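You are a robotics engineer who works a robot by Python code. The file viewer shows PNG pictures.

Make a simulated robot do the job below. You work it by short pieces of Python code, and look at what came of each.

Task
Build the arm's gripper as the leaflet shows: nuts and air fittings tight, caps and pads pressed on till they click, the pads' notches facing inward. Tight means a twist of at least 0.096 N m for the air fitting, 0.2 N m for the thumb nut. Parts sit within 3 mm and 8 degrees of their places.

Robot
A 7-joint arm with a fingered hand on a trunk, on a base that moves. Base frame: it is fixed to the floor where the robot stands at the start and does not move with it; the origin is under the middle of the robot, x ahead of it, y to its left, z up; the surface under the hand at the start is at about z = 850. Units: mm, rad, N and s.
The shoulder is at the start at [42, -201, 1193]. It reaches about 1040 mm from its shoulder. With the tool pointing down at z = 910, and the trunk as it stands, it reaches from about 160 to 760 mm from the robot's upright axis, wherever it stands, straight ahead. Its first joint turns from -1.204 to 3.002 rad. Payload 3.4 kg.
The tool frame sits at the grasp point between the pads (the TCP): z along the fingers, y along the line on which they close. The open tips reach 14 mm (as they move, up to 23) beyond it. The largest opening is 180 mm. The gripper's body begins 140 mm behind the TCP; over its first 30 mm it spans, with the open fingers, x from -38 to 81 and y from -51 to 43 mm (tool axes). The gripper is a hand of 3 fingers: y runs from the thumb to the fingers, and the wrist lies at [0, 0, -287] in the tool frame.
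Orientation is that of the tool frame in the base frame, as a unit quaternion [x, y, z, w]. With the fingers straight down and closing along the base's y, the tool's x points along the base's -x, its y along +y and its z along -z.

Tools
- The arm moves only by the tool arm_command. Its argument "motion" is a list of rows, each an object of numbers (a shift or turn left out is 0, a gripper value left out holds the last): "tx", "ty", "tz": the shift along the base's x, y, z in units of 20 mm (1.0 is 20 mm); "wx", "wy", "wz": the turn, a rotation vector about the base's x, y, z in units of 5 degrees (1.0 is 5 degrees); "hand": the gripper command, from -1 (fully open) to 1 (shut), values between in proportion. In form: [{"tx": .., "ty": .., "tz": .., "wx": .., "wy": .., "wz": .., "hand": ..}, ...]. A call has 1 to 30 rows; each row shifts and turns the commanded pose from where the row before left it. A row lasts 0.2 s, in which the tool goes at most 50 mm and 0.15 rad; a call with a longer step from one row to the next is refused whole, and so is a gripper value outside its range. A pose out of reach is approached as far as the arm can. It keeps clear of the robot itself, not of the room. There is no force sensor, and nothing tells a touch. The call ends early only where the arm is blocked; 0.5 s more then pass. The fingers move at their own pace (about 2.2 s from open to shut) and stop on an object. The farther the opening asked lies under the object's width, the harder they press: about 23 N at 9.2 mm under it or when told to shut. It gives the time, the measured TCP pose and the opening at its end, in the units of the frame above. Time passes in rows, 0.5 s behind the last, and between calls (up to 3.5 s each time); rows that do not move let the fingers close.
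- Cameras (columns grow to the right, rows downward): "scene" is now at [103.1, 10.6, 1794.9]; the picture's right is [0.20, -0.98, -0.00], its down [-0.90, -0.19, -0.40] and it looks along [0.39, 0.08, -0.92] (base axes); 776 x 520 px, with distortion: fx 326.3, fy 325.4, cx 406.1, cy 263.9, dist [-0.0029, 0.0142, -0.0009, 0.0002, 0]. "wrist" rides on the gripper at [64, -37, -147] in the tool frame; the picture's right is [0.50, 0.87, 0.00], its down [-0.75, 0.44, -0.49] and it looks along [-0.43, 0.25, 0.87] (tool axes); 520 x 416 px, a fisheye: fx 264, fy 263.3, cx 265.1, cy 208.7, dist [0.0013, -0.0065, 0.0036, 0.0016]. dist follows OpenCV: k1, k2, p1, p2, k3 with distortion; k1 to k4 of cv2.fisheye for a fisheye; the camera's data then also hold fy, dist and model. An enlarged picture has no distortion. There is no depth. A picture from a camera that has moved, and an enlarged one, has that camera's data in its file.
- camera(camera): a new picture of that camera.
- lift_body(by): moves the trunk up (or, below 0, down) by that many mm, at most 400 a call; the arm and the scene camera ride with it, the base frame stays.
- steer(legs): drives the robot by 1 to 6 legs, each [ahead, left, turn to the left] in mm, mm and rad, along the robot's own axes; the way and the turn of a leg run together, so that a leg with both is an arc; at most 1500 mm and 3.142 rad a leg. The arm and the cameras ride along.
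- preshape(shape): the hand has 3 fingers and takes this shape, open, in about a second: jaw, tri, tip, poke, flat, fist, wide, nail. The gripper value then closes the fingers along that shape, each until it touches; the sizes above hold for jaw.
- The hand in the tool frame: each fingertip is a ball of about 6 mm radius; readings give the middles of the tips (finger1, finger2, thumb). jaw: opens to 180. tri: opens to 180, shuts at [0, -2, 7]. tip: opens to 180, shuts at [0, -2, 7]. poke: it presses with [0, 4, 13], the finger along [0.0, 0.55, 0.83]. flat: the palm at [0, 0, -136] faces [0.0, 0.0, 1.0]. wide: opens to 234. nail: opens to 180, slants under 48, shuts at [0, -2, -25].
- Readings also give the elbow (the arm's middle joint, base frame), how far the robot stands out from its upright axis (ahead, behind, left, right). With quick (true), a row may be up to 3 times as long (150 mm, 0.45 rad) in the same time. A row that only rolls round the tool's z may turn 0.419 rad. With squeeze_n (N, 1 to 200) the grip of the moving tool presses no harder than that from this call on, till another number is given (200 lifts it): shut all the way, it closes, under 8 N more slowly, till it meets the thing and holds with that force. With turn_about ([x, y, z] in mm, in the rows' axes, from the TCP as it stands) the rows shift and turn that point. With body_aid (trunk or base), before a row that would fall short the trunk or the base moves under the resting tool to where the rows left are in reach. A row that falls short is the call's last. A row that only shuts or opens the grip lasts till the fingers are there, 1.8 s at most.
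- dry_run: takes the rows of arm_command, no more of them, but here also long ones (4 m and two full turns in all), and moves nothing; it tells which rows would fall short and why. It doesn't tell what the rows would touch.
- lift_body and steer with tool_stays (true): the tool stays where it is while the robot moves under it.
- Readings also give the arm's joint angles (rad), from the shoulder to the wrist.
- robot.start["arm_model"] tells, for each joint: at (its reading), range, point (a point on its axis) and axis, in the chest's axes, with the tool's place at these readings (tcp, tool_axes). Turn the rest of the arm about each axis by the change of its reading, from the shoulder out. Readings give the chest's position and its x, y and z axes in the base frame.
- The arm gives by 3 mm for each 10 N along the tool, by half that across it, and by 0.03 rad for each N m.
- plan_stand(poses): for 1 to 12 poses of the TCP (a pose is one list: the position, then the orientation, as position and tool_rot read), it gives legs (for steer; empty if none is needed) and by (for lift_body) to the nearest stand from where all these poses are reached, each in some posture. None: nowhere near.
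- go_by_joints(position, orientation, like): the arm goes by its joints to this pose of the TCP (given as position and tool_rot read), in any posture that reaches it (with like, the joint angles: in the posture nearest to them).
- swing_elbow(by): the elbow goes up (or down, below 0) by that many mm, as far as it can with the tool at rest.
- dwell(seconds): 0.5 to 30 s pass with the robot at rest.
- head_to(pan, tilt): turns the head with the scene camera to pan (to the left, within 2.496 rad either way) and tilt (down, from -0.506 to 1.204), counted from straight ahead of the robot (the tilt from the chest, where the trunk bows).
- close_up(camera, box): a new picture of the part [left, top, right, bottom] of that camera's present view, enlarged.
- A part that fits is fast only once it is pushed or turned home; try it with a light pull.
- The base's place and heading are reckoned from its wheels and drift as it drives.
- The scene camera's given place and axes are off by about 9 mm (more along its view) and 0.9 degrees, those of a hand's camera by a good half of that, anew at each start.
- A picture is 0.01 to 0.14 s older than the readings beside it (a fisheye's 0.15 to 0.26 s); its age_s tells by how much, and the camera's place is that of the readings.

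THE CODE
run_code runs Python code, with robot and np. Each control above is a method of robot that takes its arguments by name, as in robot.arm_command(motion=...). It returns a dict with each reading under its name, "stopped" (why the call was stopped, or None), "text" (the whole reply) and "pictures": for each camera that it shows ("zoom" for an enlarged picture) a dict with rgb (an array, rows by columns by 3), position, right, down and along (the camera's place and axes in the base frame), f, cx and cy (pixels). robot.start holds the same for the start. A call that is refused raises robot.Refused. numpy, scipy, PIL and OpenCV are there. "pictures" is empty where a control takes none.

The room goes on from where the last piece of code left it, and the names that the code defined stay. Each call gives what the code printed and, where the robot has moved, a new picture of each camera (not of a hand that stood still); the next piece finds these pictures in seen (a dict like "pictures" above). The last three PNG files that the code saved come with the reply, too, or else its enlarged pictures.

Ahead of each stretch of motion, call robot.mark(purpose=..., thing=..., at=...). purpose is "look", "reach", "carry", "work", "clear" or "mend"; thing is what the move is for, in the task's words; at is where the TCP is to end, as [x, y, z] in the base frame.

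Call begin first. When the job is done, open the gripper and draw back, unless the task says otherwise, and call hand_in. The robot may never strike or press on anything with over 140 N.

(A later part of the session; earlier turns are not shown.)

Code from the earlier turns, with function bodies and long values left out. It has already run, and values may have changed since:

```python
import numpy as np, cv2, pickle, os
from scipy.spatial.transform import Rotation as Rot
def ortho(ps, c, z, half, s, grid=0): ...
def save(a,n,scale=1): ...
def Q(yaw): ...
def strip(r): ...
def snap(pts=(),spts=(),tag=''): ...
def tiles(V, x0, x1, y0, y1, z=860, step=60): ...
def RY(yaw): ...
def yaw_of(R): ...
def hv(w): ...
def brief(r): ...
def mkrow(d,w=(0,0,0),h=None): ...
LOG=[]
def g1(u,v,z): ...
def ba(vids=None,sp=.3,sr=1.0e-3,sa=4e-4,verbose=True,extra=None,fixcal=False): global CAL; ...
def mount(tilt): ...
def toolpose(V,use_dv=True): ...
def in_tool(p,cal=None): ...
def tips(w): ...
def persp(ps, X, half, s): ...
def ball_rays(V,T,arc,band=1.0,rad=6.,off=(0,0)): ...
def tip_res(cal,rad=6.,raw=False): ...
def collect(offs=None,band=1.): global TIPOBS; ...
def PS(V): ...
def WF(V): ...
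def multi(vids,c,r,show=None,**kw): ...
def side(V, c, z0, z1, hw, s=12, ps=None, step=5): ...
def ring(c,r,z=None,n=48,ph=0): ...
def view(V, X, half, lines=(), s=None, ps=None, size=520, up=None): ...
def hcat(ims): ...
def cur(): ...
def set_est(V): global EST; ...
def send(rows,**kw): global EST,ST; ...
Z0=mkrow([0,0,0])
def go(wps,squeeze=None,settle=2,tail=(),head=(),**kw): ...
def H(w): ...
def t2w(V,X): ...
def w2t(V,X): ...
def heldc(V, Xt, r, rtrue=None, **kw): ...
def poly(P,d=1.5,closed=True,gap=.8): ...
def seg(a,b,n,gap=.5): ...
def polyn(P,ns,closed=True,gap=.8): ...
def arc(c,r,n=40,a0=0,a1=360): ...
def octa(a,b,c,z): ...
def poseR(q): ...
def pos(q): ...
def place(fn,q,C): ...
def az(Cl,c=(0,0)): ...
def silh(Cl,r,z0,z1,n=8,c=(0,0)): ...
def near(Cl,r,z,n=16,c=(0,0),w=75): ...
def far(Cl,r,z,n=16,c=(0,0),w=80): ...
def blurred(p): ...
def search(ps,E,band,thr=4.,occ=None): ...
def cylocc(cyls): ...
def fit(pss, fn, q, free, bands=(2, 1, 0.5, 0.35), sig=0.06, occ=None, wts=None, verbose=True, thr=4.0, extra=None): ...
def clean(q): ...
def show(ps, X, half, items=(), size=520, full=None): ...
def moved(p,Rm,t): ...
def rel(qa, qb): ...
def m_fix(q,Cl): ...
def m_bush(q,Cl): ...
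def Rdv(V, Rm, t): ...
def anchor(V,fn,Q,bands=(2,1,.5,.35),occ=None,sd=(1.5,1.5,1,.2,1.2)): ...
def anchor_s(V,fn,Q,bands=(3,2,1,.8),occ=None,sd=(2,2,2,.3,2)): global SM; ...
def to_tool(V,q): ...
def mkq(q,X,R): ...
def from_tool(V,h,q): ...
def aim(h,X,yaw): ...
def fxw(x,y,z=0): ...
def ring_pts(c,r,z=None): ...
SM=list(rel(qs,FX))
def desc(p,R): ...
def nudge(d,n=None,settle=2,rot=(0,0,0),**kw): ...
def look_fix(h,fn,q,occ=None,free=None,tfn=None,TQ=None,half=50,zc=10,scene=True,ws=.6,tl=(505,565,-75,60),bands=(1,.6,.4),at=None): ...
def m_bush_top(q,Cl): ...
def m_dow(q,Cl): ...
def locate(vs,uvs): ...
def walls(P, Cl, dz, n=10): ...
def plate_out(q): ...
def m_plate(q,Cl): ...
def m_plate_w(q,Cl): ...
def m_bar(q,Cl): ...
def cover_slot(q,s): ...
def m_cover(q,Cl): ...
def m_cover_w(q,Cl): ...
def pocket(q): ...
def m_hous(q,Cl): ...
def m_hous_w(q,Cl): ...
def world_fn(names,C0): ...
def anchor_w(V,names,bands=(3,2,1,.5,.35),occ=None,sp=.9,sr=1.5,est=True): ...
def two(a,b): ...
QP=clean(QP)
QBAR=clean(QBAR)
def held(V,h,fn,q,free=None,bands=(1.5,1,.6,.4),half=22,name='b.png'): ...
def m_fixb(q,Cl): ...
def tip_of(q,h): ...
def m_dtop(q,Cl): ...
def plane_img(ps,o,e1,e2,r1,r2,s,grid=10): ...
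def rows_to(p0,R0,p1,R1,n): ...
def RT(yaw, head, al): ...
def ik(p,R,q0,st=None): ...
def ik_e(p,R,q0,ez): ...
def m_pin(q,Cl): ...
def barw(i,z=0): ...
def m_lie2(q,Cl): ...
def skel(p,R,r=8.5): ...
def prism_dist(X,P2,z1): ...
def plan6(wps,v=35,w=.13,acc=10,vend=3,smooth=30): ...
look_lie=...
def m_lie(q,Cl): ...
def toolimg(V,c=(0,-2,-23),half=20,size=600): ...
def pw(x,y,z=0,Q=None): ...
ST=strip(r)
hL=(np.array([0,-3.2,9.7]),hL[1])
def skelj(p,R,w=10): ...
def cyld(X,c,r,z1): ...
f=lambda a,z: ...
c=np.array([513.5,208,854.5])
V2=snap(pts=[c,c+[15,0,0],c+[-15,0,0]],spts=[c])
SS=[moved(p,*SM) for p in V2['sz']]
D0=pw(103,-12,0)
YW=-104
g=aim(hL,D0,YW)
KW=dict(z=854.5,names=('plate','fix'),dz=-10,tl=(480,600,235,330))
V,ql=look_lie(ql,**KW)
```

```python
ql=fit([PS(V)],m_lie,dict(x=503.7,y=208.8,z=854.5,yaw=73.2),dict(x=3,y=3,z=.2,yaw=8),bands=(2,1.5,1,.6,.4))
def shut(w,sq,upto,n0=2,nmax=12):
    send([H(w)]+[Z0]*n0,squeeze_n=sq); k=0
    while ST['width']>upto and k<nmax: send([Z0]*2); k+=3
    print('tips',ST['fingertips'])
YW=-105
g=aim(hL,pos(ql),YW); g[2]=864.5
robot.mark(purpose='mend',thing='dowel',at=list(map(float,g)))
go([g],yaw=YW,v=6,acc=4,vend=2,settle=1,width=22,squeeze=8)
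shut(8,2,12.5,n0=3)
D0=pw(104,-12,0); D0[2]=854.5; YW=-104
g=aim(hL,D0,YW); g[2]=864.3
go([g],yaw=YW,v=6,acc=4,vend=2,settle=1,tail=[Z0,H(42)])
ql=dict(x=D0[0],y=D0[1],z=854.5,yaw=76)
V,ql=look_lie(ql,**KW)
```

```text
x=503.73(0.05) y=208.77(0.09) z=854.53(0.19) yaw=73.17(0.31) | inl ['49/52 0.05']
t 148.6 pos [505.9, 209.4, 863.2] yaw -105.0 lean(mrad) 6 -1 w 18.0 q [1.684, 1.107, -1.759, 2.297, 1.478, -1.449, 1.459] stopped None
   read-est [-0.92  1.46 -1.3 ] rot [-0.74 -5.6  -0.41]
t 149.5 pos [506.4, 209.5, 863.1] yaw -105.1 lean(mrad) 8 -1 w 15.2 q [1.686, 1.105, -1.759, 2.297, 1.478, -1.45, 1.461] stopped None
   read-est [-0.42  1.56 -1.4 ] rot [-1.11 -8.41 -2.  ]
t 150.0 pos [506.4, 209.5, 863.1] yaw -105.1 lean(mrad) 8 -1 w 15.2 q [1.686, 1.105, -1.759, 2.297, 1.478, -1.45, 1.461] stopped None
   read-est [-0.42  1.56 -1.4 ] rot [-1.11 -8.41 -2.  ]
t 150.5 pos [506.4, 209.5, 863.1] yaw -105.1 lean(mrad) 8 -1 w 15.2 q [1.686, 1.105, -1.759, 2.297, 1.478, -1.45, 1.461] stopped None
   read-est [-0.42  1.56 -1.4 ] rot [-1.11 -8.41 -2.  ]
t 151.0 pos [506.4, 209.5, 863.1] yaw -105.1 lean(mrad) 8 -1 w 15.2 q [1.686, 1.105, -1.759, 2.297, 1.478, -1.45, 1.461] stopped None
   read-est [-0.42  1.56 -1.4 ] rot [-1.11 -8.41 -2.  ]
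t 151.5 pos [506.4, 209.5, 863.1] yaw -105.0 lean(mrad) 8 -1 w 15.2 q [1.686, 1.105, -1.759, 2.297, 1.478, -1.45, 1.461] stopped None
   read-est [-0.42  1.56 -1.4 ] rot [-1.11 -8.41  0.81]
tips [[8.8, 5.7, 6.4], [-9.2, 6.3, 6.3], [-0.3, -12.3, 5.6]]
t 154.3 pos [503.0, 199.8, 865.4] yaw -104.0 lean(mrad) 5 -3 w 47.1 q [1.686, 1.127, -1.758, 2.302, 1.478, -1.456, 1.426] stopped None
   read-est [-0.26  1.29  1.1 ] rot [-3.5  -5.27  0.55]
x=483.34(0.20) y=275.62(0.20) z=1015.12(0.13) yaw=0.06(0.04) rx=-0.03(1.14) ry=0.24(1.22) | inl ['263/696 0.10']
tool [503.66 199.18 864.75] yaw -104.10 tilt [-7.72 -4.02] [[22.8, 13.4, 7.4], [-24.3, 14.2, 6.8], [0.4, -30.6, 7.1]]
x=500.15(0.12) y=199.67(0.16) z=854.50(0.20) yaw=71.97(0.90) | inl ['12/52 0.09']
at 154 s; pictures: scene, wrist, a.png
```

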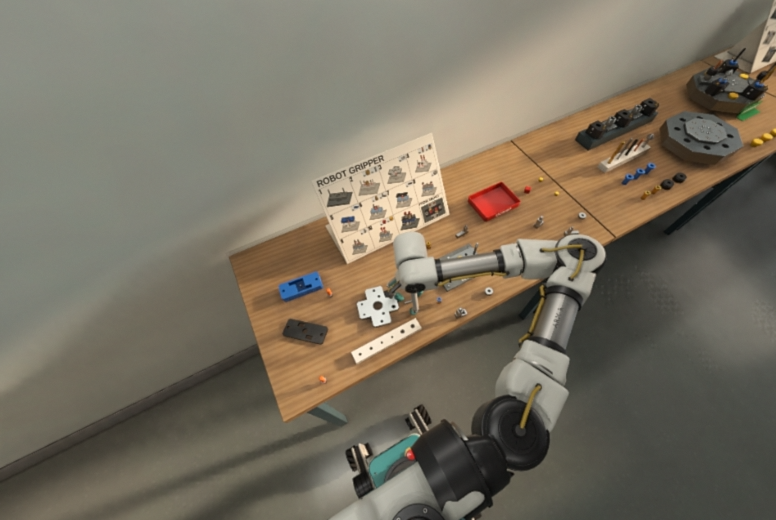

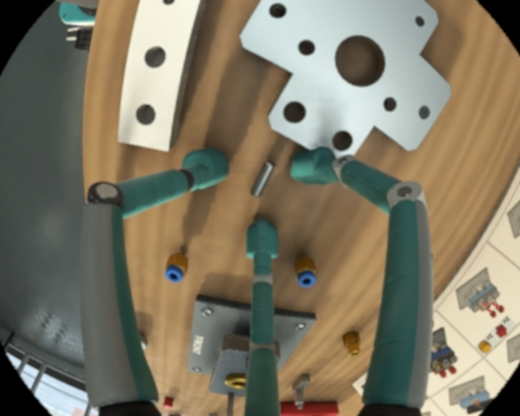

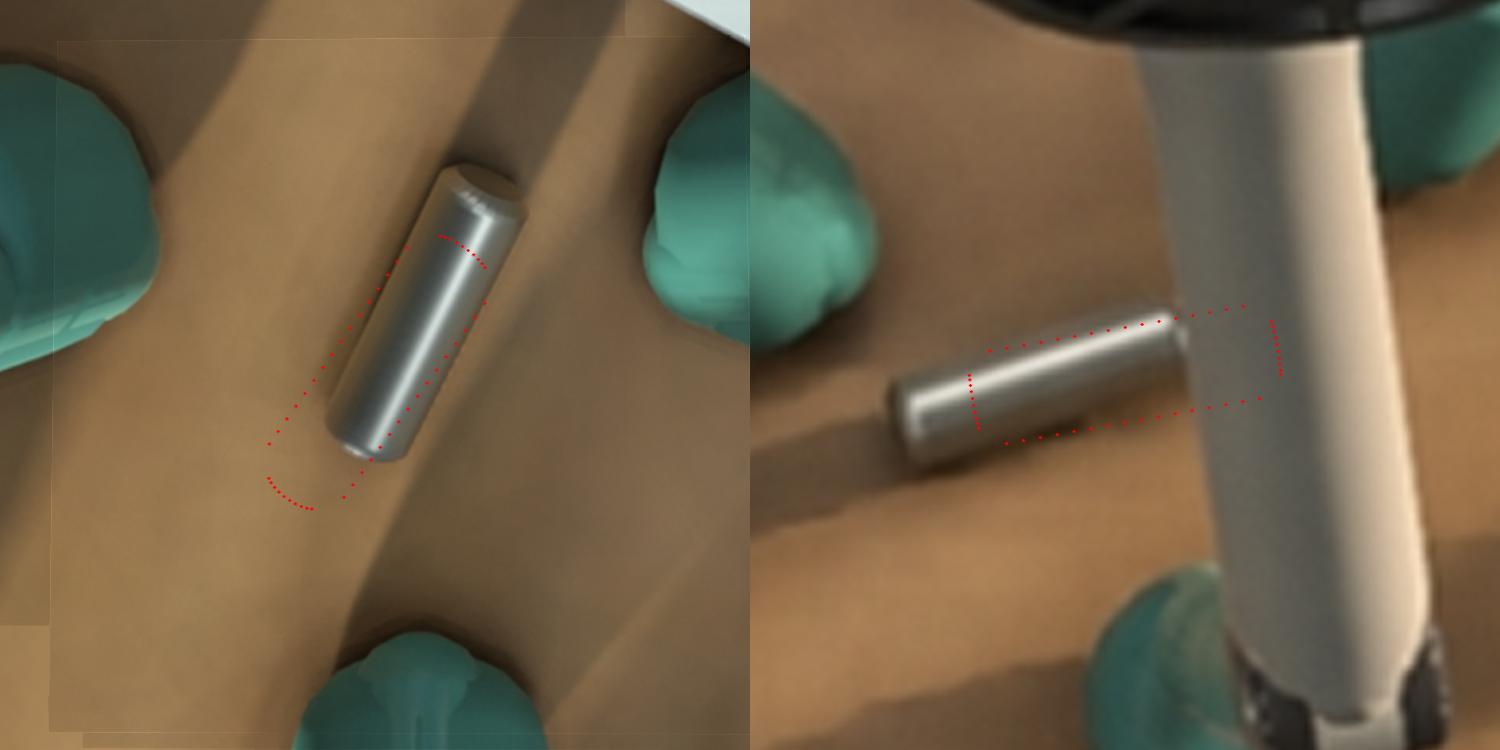

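```python
ql=fit([PS(V)],m_lie,dict(x=503.2,y=205.8,z=854.6,yaw=79),dict(x=3,y=3,z=.2,yaw=8),bands=(2,1.5,1,.6,.4))
print((pos(ql)-pos(QP))@poseR(QP))
YW=ql['yaw']-180
hA=(np.array([2.2,11.4,9.7]),hL[1])
g=aim(hA,pos(ql),YW); g[2]=864.6; print(g,EST[0])
robot.mark(purpose='mend',thing='dowel',at=list(map(float,g)))
ax=np.array([np.cos(np.radians(ql['yaw'])),np.sin(np.radians(ql['yaw'])),0]); d=g-EST[0]
go([EST[0]+ax*(d@ax)+(d-ax*(d@ax))*.3,g],yaw=YW,v=5,acc=4,vend=2,settle=3,width=42,squeeze=8,rnd=3)
V,ql=look_lie(ql,**KW); print(to_tool(V,ql)[0])
```

```text
x=502.74(0.04) y=206.20(0.10) z=854.61(0.19) yaw=80.66(0.31) | inl ['47/52 0.05']
[ 96.68 -11.03  -9.82]
[491.13 205.88 864.6 ] [503.66 199.18 864.75]
t 156.5 pos [491.9, 206.7, 865.1] yaw -99.1 lean(mrad) 0 6 w 43.6 q [1.681, 1.138, -1.752, 2.335, 1.482, -1.454, 1.365] stopped None
   read-est [0.77 0.82 0.5 ] rot [ 5.64 -0.46  4.52]
x=467.66(0.19) y=278.75(0.20) z=1019.04(0.15) yaw=0.11(0.04) rx=0.34(1.10) ry=-0.48(1.18) | inl ['281/696 0.09']
tool [492.75 205.81 865.18] yaw -99.23 tilt [ 4.33 -1.18] [[23.8, 13.2, 7.6], [-24.9, 14.7, 6.9], [-0.4, -30.2, 8.8]]
x=503.95(0.10) y=207.30(0.19) z=854.50(0.20) yaw=77.72(0.57) | inl ['13/52 0.09']
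[ 3.21 10.8  10.7 ]
at 157 s; pictures: scene, wrist, a.png
```

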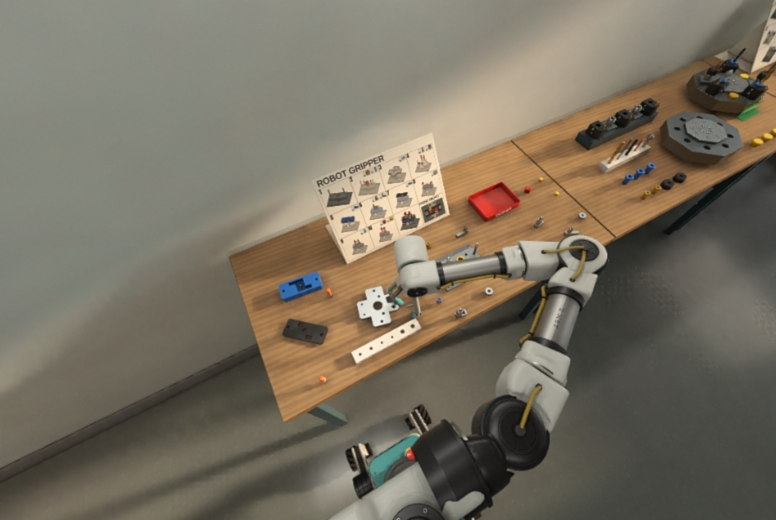

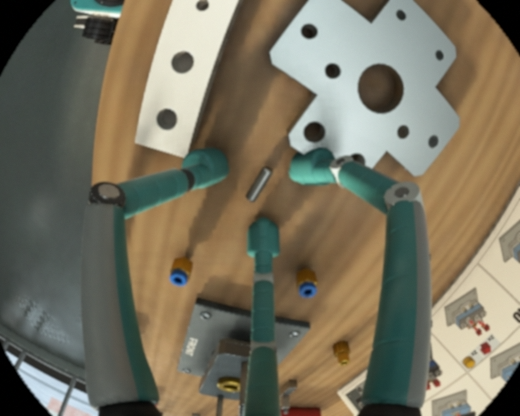

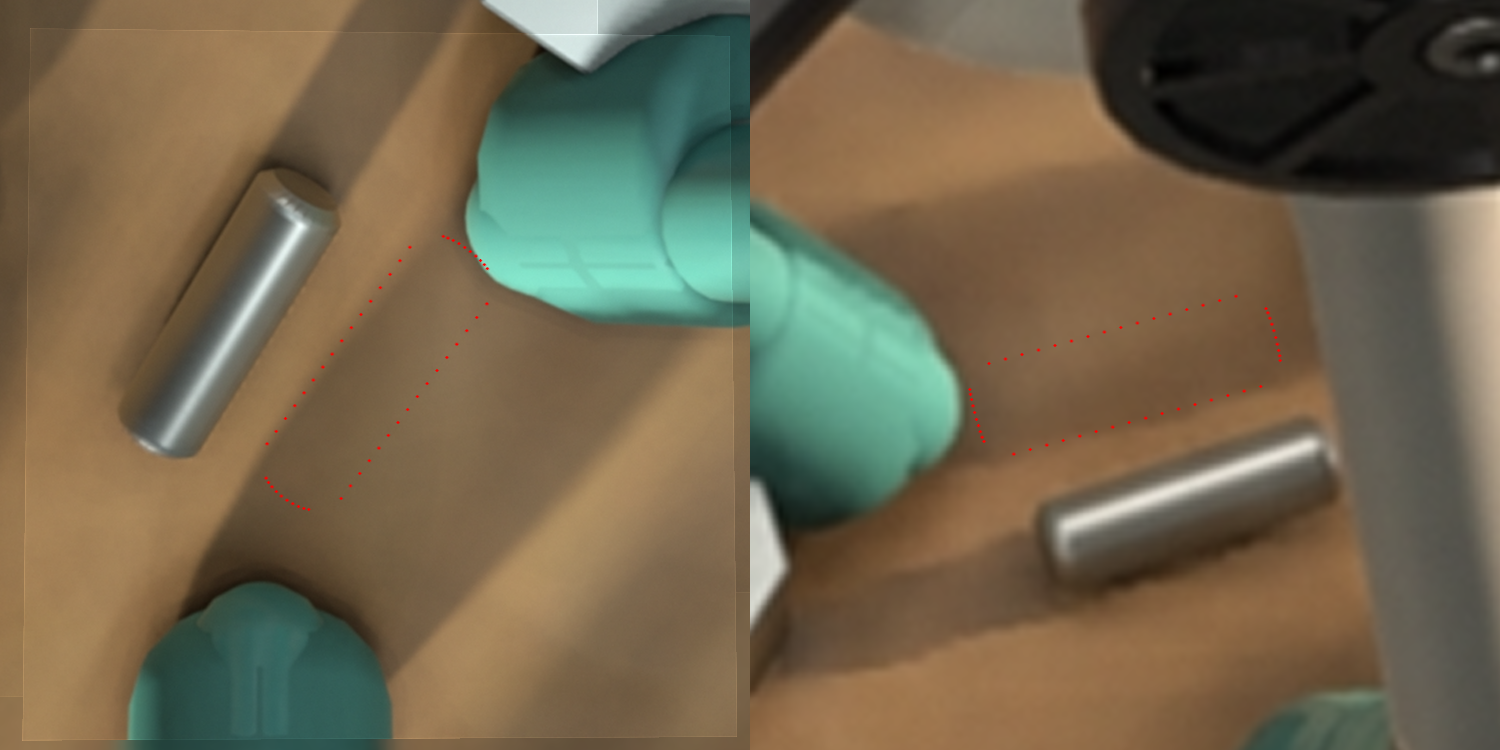

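```python
V=snap(pts=[[490,204,854.5]],spts=[[490,204,854.5]]); tiles(V,480,600,235,330,z=864,step=70); tiles(V,400,445,210,340,z=866,step=70)
anchor_w(V,['plate','fix']); print('tool',desc(*toolpose(V)))
ql=fit([PS(V)],m_lie,dict(x=490.8,y=204,z=854.6,yaw=79),dict(x=3,y=3,z=.2,yaw=8),bands=(3,2,1.5,1,.6,.4)); print((pos(ql)-pos(QP))@poseR(QP))
qb=fit([PS(V)],m_bar,clean(QBAR),dict(x=2,y=2,z=.1,yaw=2)); print(clean(QBAR))
save(ortho([WF(V)]+PS(V),[480,215],866.5,(70,70),6,grid=20),'a.png')
```

```text
x=467.67(0.19) y=278.74(0.20) z=1019.04(0.15) yaw=0.12(0.04) rx=0.34(1.09) ry=-0.47(1.17) | inl ['283/696 0.09']
tool [492.74 205.82 865.18] yaw -99.23 tilt [ 4.33 -1.2 ]
x=489.89(0.06) y=205.26(0.15) z=854.61(0.20) yaw=80.94(0.41) | inl ['32/52 0.06']
[100.47 -23.34  -9.82]
x=422.03(0.12) y=322.71(0.06) z=866.53(0.10) yaw=0.31(0.11) | inl ['45/144 0.08']
{'x': np.float64(422.119482803552), 'y': np.float64(322.7314349526529), 'z': np.float64(866.5204023255785), 'yaw': np.float64(0.40562612932687847)}
at 157 s; pictures: a.png
```

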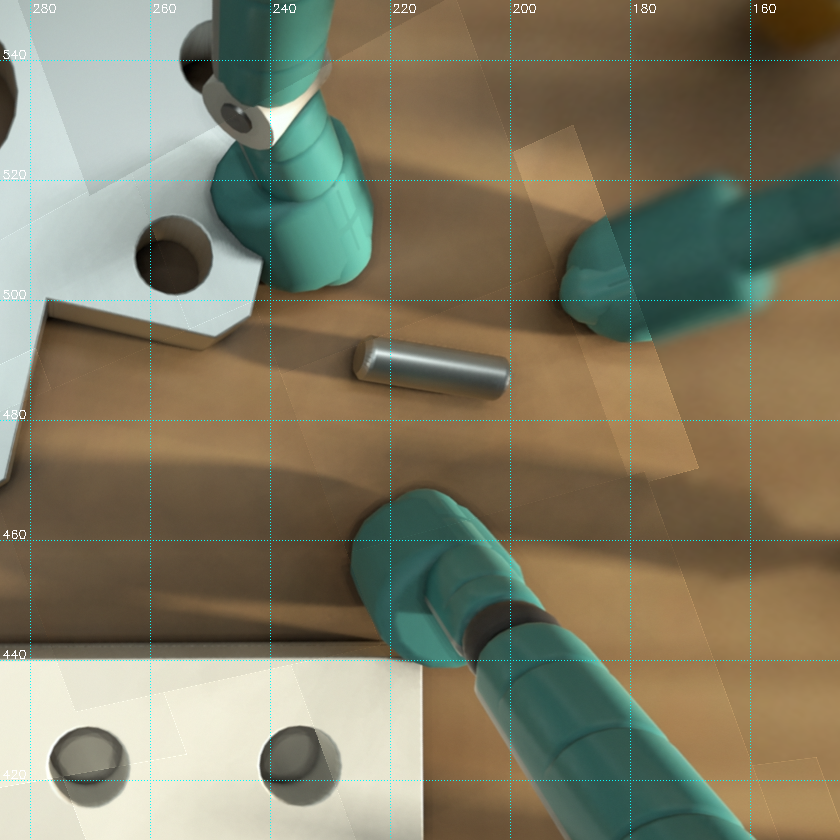

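```python
YW=ql['yaw']-120
hN=(np.array([-2.77,1.6,-22.4]),RY(YW).as_matrix().T@poseR(ql))
g=aim(hN,pos(ql),YW); print(g)
robot.mark(purpose='mend',thing='dowel',at=[float(g[0]),float(g[1]),832.])
go([[EST[0][0],EST[0][1],890],[g[0],g[1],912]],yaw=YW,v=25,acc=9,ywin=(.35,1),settle=0)
def shape(s):
    global ST
    r=robot.preshape(shape=s); ST=strip(r); LOG.append(ST); brief(r)
shape('nail')
send([H(27)],squeeze_n=20); print(ST['fingertips'])
go([[g[0],g[1],843]],yaw=YW,v=25,acc=9,vend=3,settle=3)
KWn=dict(z=854.6,names=('plate','fix'),dz=22,tl=(480,600,235,330))
V,ql=look_lie(ql,**KWn); print(to_tool(V,ql)[0])
```

```text
[486.73 205.76 832.21]
t 159.3 pos [483.6, 207.0, 906.7] yaw -39.2 lean(mrad) -6 2 w 41.1 q [1.784, 1.152, -1.723, 2.365, 1.597, -1.518, 0.323] stopped None
   read-est [-3.13  1.24 -5.3 ] rot [ 2.01  5.66 -1.58]
t 160.2 pos [483.6, 207.0, 906.9] yaw -39.2 lean(mrad) -6 2 w 178.6 q [1.784, 1.152, -1.723, 2.365, 1.599, -1.518, 0.323] stopped None
t 162.9 pos [483.6, 207.1, 906.8] yaw -39.2 lean(mrad) -8 3 w 25.5 q [1.784, 1.152, -1.723, 2.365, 1.599, -1.518, 0.323] stopped None
   read-est [-3.13  1.34 -5.2 ] rot [ 2.68  7.54 -1.58]
[[17.2, 10.0, -24.4], [-17.0, 10.2, -24.8], [0.3, -20.0, -24.0]]
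t 164.8 pos [484.7, 206.9, 838.3] yaw -39.0 lean(mrad) -1 -2 w 25.8 q [1.644, 1.138, -1.791, 2.349, 1.414, -1.422, 0.337] stopped None
   read-est [-2.03  1.14 -4.7 ] rot [-1.88  0.67  0.97]
x=411.13(0.12) y=219.92(0.18) z=993.24(0.21) yaw=-0.02(0.05) rx=-0.31(0.91) ry=-1.15(0.92) | inl ['275/696 0.08']
tool [485.34 204.94 839.08] yaw -39.08 tilt [-1.84  2.18] [[16.8, 10.1, -23.7], [-16.7, 9.6, -24.1], [0.3, -20.0, -24.0]]
x=489.98(0.13) y=205.09(0.18) z=854.59(0.20) yaw=80.81(0.45) | inl ['30/52 0.04']
[ -3.5    3.   -15.52]
at 165 s; pictures: scene, wrist, a.png
```

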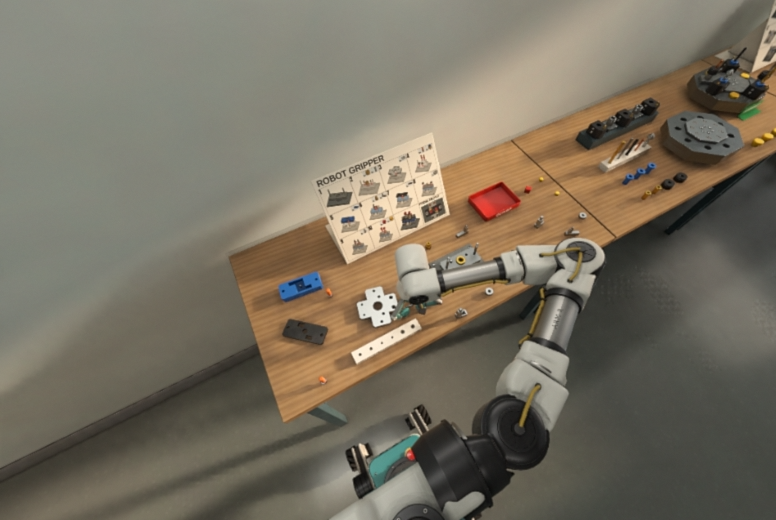

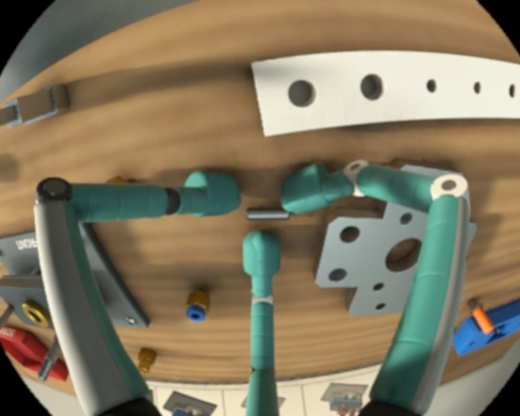

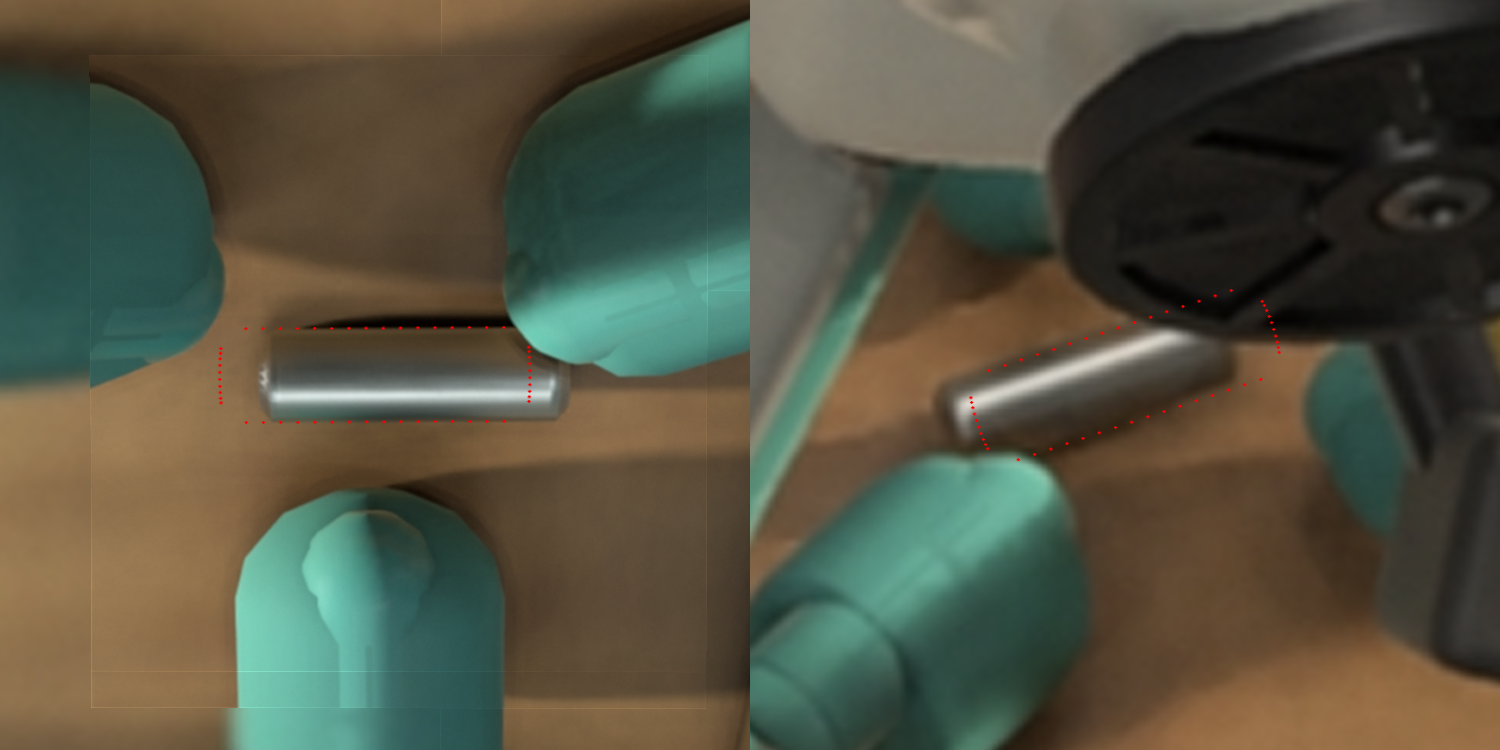

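```python
ql=fit([PS(V)],m_lie,dict(x=490.5,y=208.5,z=854.6,yaw=80.8),dict(x=3,y=3,z=.2,yaw=8),bands=(1.5,1,.6,.4)); print((pos(ql)-pos(QP))@poseR(QP))
YW=ql['yaw']-120
g=aim(hN,pos(ql),YW); g[2]=831.6
robot.mark(purpose='mend',thing='dowel',at=list(map(float,g)))
go([[g[0],g[1],837],g],yaw=YW,v=4,acc=3,vend=2,settle=2,rnd=2)
send([H(6),Z0,Z0],squeeze_n=5); print(ST['fingertips'])
if ST['width']>12.5: send([Z0]*3); print(ST['fingertips'])
if ST['width']<=12.5:
    YW=69.5-120; tgt=aim(hN,pw(58.8,-12,4),YW); tgt[2]=845.6
    robot.mark(purpose='mend',thing='dowel',at=list(map(float,tgt)))
    d=tgt-EST[0]; dy=np.radians(YW-yaw_of(EST[1])); f=lambda a,z:mkrow([d[0]*a,d[1]*a,z],(0,0,dy*a))
    send([f(0,7),f(.05,8),f(.22,4.5),f(.38,0),f(.27,-.5),f(.08,-2.5),f(0,d[2]-16.5),Z0,Z0]); print(ST['fingertips'])
    c=pw(59,-12,4); ql=dict(x=c[0],y=c[1],z=868.4,yaw=69.5); KWn['z']=868.4
V,_=look_lie(ql,fitit=False,**KWn)
```

```text
x=490.53(0.12) y=208.43(0.07) z=854.60(0.19) yaw=80.69(0.42) | inl ['43/52 0.06']
[ 97.24 -23.43  -9.83]
t 166.1 pos [485.9, 210.3, 832.6] yaw -39.0 lean(mrad) -1 -2 w 26.4 q [1.651, 1.122, -1.82, 2.34, 1.401, -1.401, 0.347] stopped None
   read-est [-1.47  1.35  1.  ] rot [-1.88  0.67  5.33]
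t 167.4 pos [486.8, 209.9, 831.6] yaw -39.0 lean(mrad) 0 0 w 7.3 q [1.651, 1.122, -1.822, 2.339, 1.4, -1.401, 0.347] stopped None
   read-est [-0.57  0.95  0.  ] rot [0.   0.   5.33]
[[8.5, 4.1, -25.9], [-10.2, 5.7, -25.1], [0.0, -6.9, -26.2]]
t 169.8 pos [507.1, 246.3, 847.8] yaw -50.2 lean(mrad) -6 1 w 6.3 q [1.656, 1.012, -1.772, 2.288, 1.452, -1.429, 0.592] stopped None
   read-est [-0.16  1.84  2.2 ] rot [0.75 6.28 5.96]
[[8.5, 4.1, -25.9], [-10.2, 5.7, -25.1], [0.0, -6.9, -26.2]]
x=436.57(0.14) y=275.59(0.21) z=996.48(0.21) yaw=0.07(0.05) rx=-0.72(1.24) ry=-0.79(1.18) | inl ['217/696 0.09']
tool [507.21 245.71 846.44] yaw -50.23 tilt [-0.62  2.3 ] [[8.5, 4.1, -25.9], [-10.2, 5.7, -25.1], [0.0, -6.9, -26.2]]
at 170 s; pictures: scene, wrist, a.png
```

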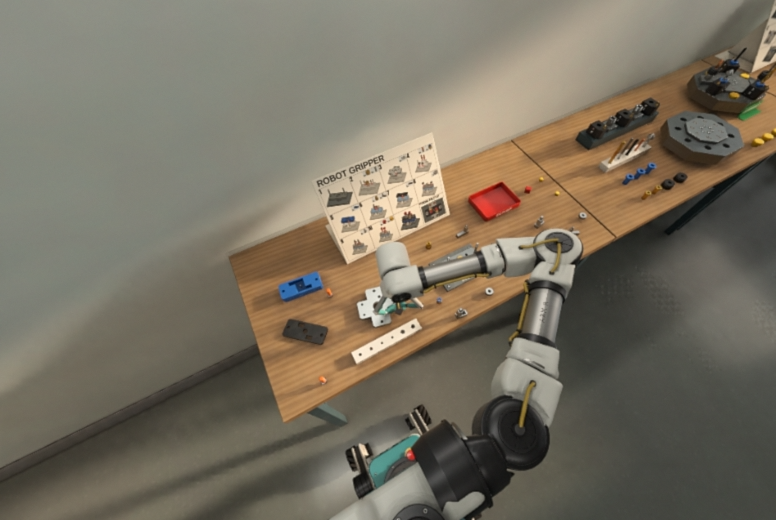

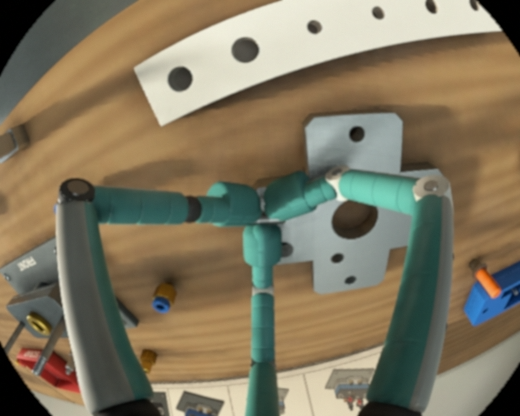

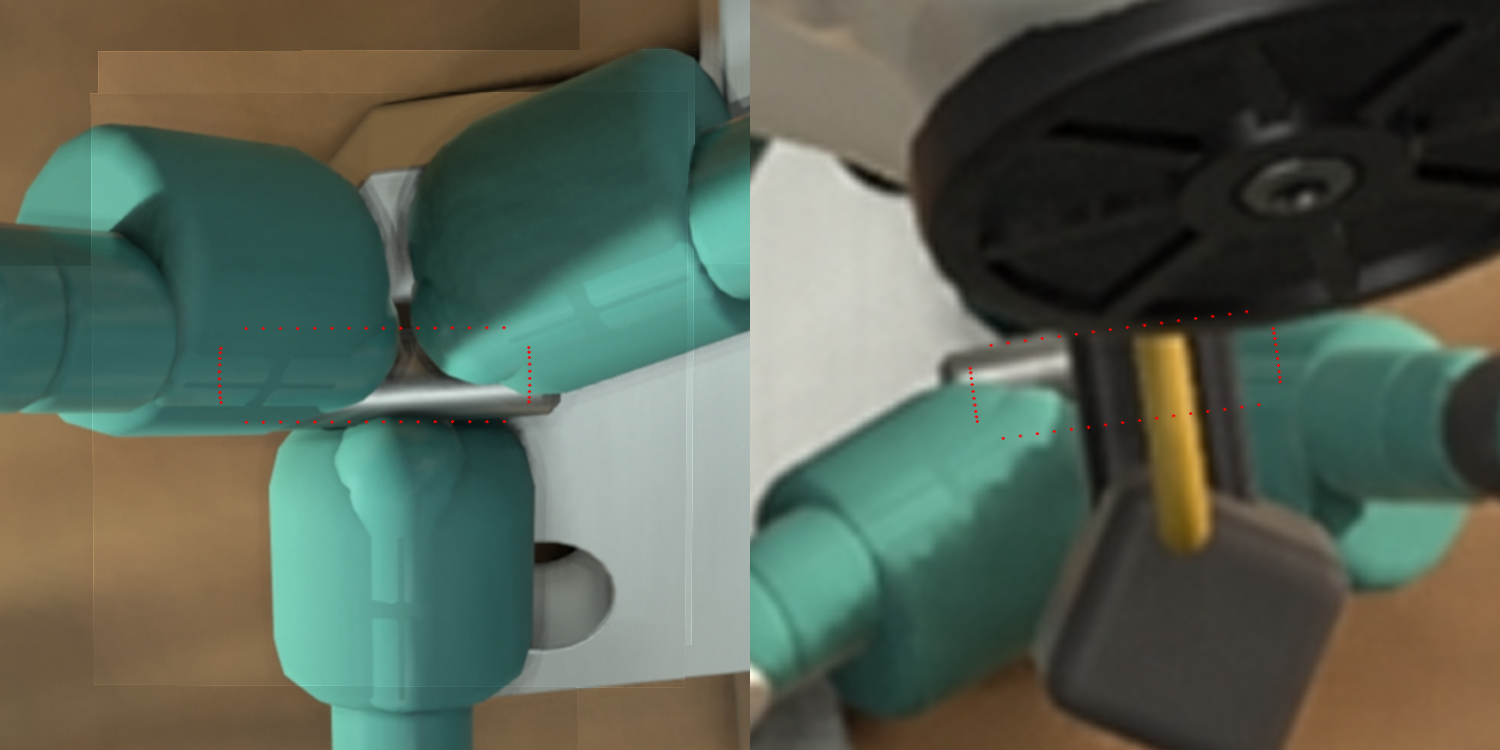

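```python
ax=np.array([np.cos(np.radians(69.5)),np.sin(np.radians(69.5)),0])
robot.mark(purpose='mend',thing='dowel',at=list(map(float,EST[0]-3.2*ax)))
nudge(-3.2*ax+[0,0,-.5],n=2,settle=3)
c=pw(60,-12,4); ql=dict(x=c[0],y=c[1],z=868.4,yaw=69.5)
V,_=look_lie(ql,fitit=False,**KWn); print({k:round(QP[k],2) for k in ('a','b','w','f','k','ch')})
```

```text
t 171.1 pos [505.2, 243.1, 845.6] yaw -50.3 lean(mrad) -6 1 w 7.0 q [1.655, 1.023, -1.772, 2.293, 1.45, -1.429, 0.588] stopped None
   read-est [-0.89  0.39 -0.34] rot [ 1.36  3.99 -1.35]
x=433.35(0.13) y=271.85(0.23) z=998.73(0.19) yaw=-0.01(0.05) rx=-0.06(1.19) ry=-0.69(1.07) | inl ['221/696 0.09']
tool [505.76 242.8  845.99] yaw -50.29 tilt [-1.92  2.66] [[8.5, 4.1, -25.9], [-10.2, 5.7, -25.1], [-0.1, -6.1, -26.0]]
{'a': 27.95, 'b': 64.95, 'w': 28.95, 'f': 61.95, 'k': 61.95, 'ch': 5}
at 171 s; pictures: scene, wrist, a.png
```

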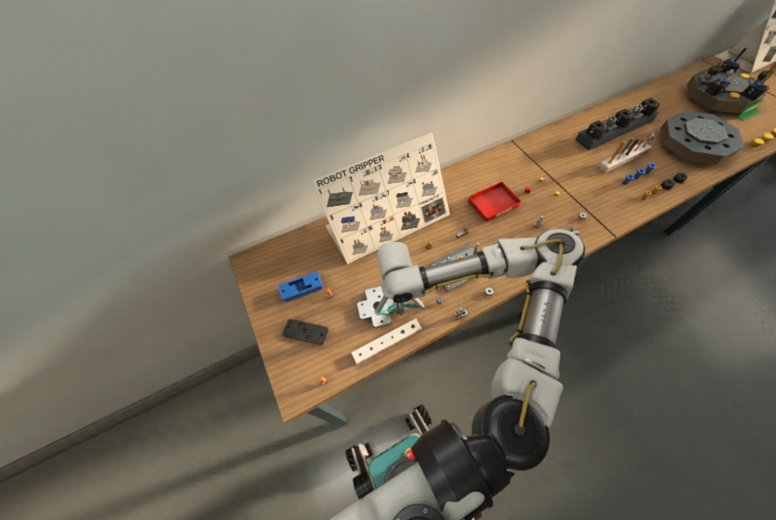

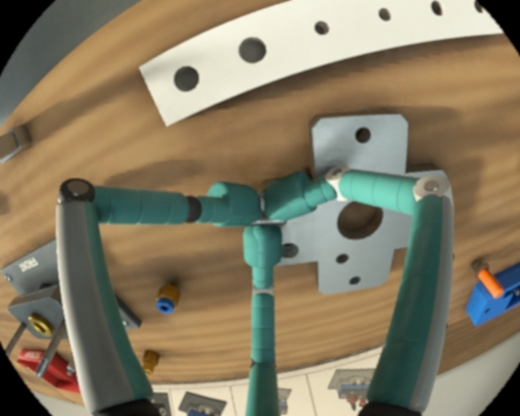

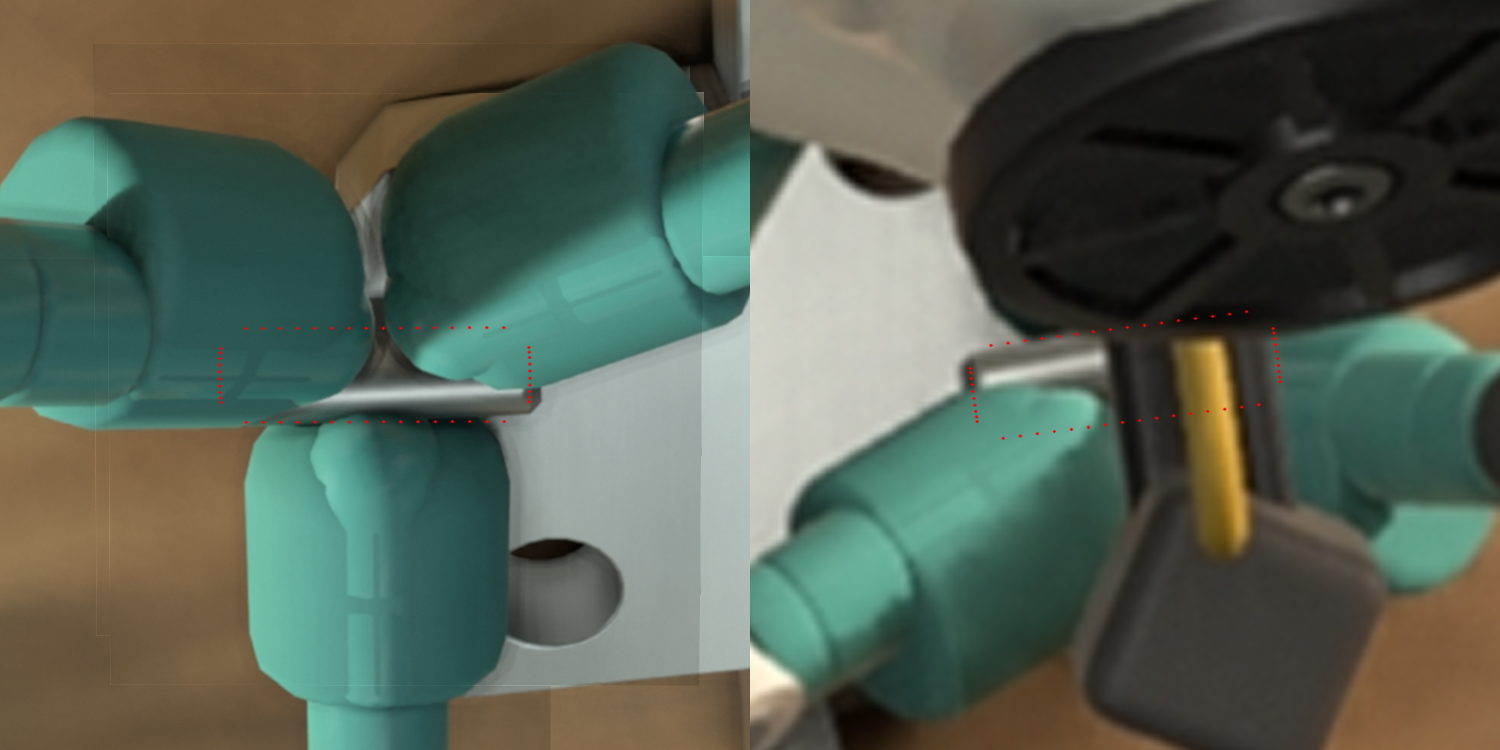

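```python
robot.mark(purpose='mend',thing='dowel',at=list(map(float,EST[0])))
send([H(13),Z0,H(24),Z0,Z0]); print(ST['fingertips'])
c=pw(59.1,-12.5,4); ql=dict(x=c[0],y=c[1],z=868.4,yaw=69.5)
V,ql=look_lie(ql,**KWn); print((pos(ql)-pos(QP))@poseR(QP))
```

```text
t 173.1 pos [504.9, 243.2, 845.1] yaw -50.3 lean(mrad) -6 1 w 24.5 q [1.655, 1.023, -1.773, 2.293, 1.449, -1.428, 0.588] stopped None
   read-est [-0.86  0.4  -0.89] rot [ 2.66  3.63 -0.31]
[[15.0, 9.1, -25.0], [-16.8, 11.0, -25.2], [-0.6, -18.9, -25.5]]
x=433.67(0.13) y=272.40(0.21) z=997.96(0.19) yaw=0.07(0.05) rx=-0.46(1.12) ry=-1.34(1.05) | inl ['250/696 0.09']
tool [505.21 242.67 845.39] yaw -50.25 tilt [0.71 4.26] [[15.0, 9.1, -25.0], [-16.8, 11.0, -25.2], [-0.6, -18.9, -25.5]]
x=509.88(0.13) y=243.20(0.06) z=868.41(0.19) yaw=75.34(0.38) | inl ['47/52 0.07']
[ 59.02 -12.33   3.99]
at 173 s; pictures: scene, wrist, a.png
```

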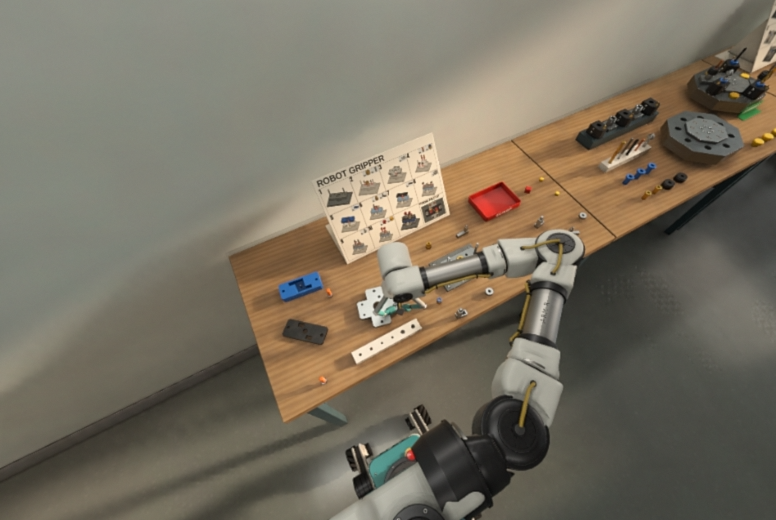

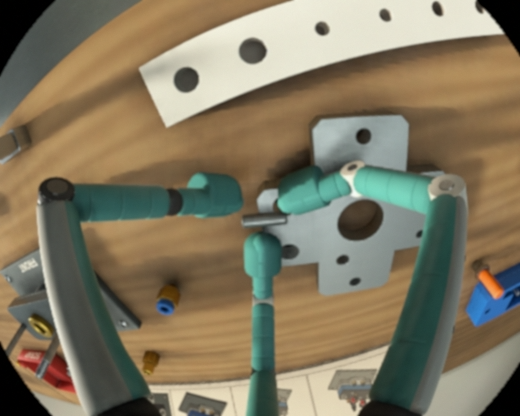

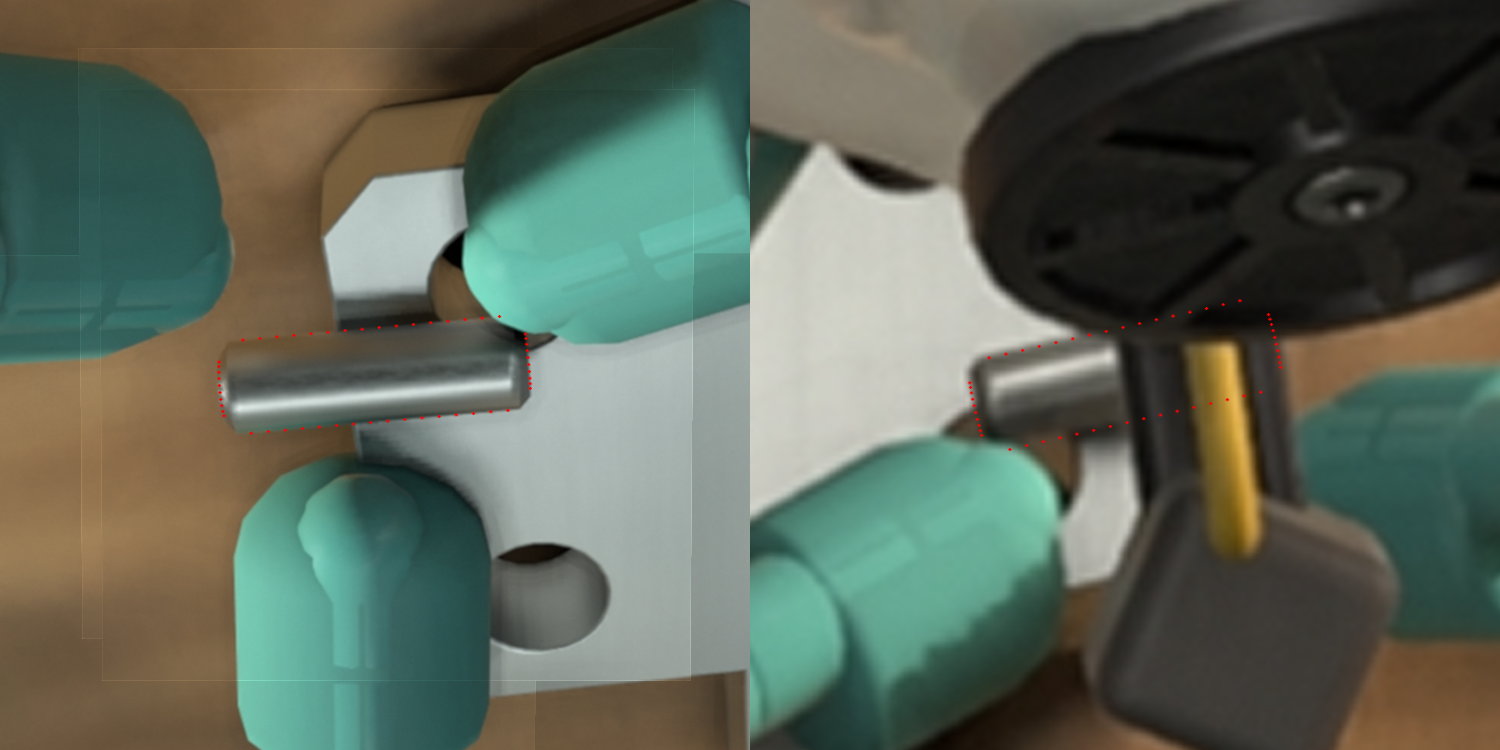

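```python
QD=clean(ql); dax=poseR(QD)[:,0]
def cage(head,al,back=3.9,rho=9.85):
    R=RT(head-150,head,al); T=R.apply(tips(2*rho-12)-[0,0,7]); low=(T[1]+T[2])/2
    c=pos(QD)-dax*(13-back)-low*[1,1,0]; c[2]=pos(QD)[2]+.6
    return c-R.apply([0,0,7]),R
for head in (69,71,73):
    p,R=cage(head,62); X=np.vstack([skelj(p+[0,0,dz],R,w_) for w_ in (8,19) for dz in (0,10)])
    T=p+R.apply(tips(7.7)); print(head,p,'fitA %.1f fitB %.1f bench %.1f'%(cyld(X,(554,146),8,881).min()-7,cyld(X,(455,121),8,881).min()-7,X[:,2].min()-7-850.5)); print((T-pos(QP))@poseR(QP),'\n',(T-pos(QD))@poseR(QD))
pC,RC=cage(71,62)
E0=EST; EST=[np.array([505,243,918.]),EST[1]]
rows=plan6([(pC+[0,0,50],RC),(pC+[0,0,12],RC)],v=35); EST=E0
r=robot.dry_run(motion=[mkrow([0,0,918-EST[0][2]])]+rows); print(len(rows),r['text'])
```

```text
69 [506.19 230.78 872.3 ] fitA 11.7 fitB 26.7 bench 4.7
[[ 61.25 -11.63  13.28]
 [ 69.32  -4.16   0.24]
 [ 66.92 -21.05   0.24]] 
 [[ -2.21  -0.77   9.3 ]
 [-10.04  -8.48  -3.75]
 [ -8.16   8.48  -3.75]]
71 [506.32 230.74 872.3 ] fitA 8.7 fitB 23.9 bench 4.7
[[ 61.22 -11.87  13.28]
 [ 69.03  -4.13   0.24]
 [ 67.22 -21.09   0.24]] 
 [[-2.18 -0.53  9.3 ]
 [-9.75 -8.51 -3.75]
 [-8.45  8.51 -3.75]]
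73 [506.45 230.7  872.3 ] fitA 5.6 fitB 21.5 bench 4.7
[[ 61.2  -12.11  13.28]
 [ 68.73  -4.1    0.24]
 [ 67.51 -21.12   0.24]] 
 [[-2.17 -0.28  9.3 ]
 [-9.45 -8.52 -3.75]
 [-8.75  8.52 -3.75]]
14 every row is in reach
fingertips at the last pose, as now bent (base frame): [[503.0, 218.0, 911.0], [515.0, 200.0, 888.0], [483.0, 211.0, 888.0]]
at 173 s; pictures: scene, wrist
```

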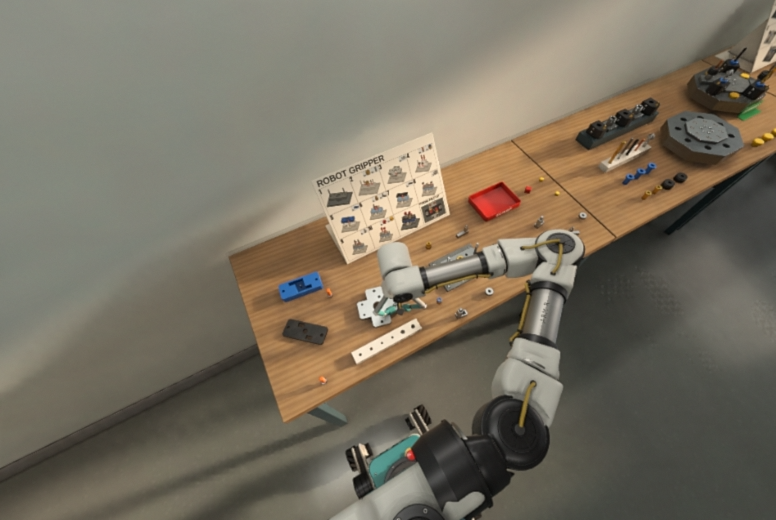

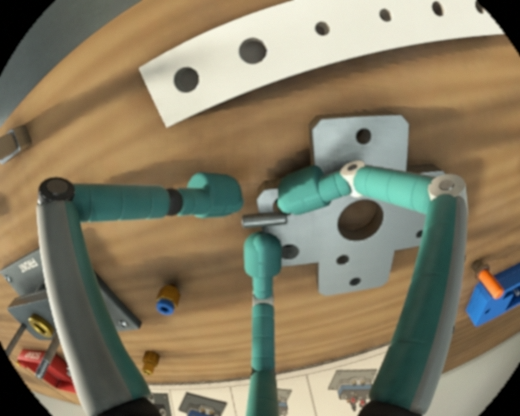

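```python
pC,RC=cage(72,62,back=3.5)
robot.mark(purpose='mend',thing='dowel',at=list(map(float,pC)))
go([[EST[0][0],EST[0][1],920]],v=25,acc=8,vend=6,settle=2)
shape('jaw')
rows=plan6([(pC+[0,0,52],RC),(pC+[0,0,16],RC)],v=25,w=.11,acc=7,vend=3,smooth=20); rows[0]['hand']=hv(19); print(len(rows))
send(rows+[Z0]*3,squeeze_n=20); print(ST['fingertips'])
def look_c(ql,fitit=True):
    c=pos(ql); V=snap(pts=[c,EST[0]],spts=[c]); tiles(V,480,600,235,360,z=864.4,step=70)
    anchor_w(V,['plate'],sp=1.5,sr=2.5); print('tool',desc(*toolpose(V)),ST['fingertips']); SS=V['SS']=[moved(p,*SM) for p in V['sz']]
    if fitit: ql=fit([PS(V)],m_lie,clean(ql),dict(x=2,y=2,z=.1,yaw=8),bands=(1.5,1,.6,.4))
    save(hcat([show(ps,c,32,[(m_lie,ql),(m_plate,QP)],750,full=f) for ps,f in ((PS(V),WF(V)),(SS,None))]),'a.png'); return V,ql
V,ql=look_c(QD); print(EST[0]-pC,(EST[1]*RC.inv()).as_rotvec()*1e3)
```

```text
t 174.8 pos [505.0, 244.1, 919.3] yaw -50.3 lean(mrad) 2 -1 w 23.8 q [1.782, 1.033, -1.689, 2.314, 1.62, -1.529, 0.583] stopped None
   read-est [-0.21  1.43 -0.7 ] rot [-0.85 -1.81 -1.1 ]
t 175.7 pos [505.2, 244.2, 919.3] yaw -50.3 lean(mrad) 2 -1 w 175.6 q [1.782, 1.033, -1.689, 2.313, 1.62, -1.529, 0.583] stopped None
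16
t 179.6 pos [505.6, 230.2, 886.0] yaw -78.3 lean(mrad) 274 839 w 18.5 q [1.422, 1.548, -1.672, 2.103, 2.512, -0.66, -0.326] stopped None
   read-est [-0.68 -0.13 -2.3 ] rot [ 1.21  2.31 -2.97]
[[13.7, 8.4, 6.8], [-13.1, 8.5, 7.0], [0.8, -16.4, 7.5]]
x=407.77(0.19) y=141.73(0.20) z=992.94(0.22) yaw=-0.02(0.05) rx=-1.74(0.71) ry=0.84(0.82) | inl ['313/432 0.06']
tool [507.25 230.34 886.84] yaw -78.18 tilt [1030.19 -336.34] [[13.7, 8.4, 6.8], [-13.1, 8.5, 7.0], [0.8, -16.4, 7.5]]
x=509.91(0.10) y=243.23(0.11) z=868.41(0.10) yaw=75.10(0.43) | inl ['35/52 0.08']
[ 0.97  0.01 14.54] [ 2.    0.97 -2.24]
at 180 s; pictures: scene, wrist, a.png
```

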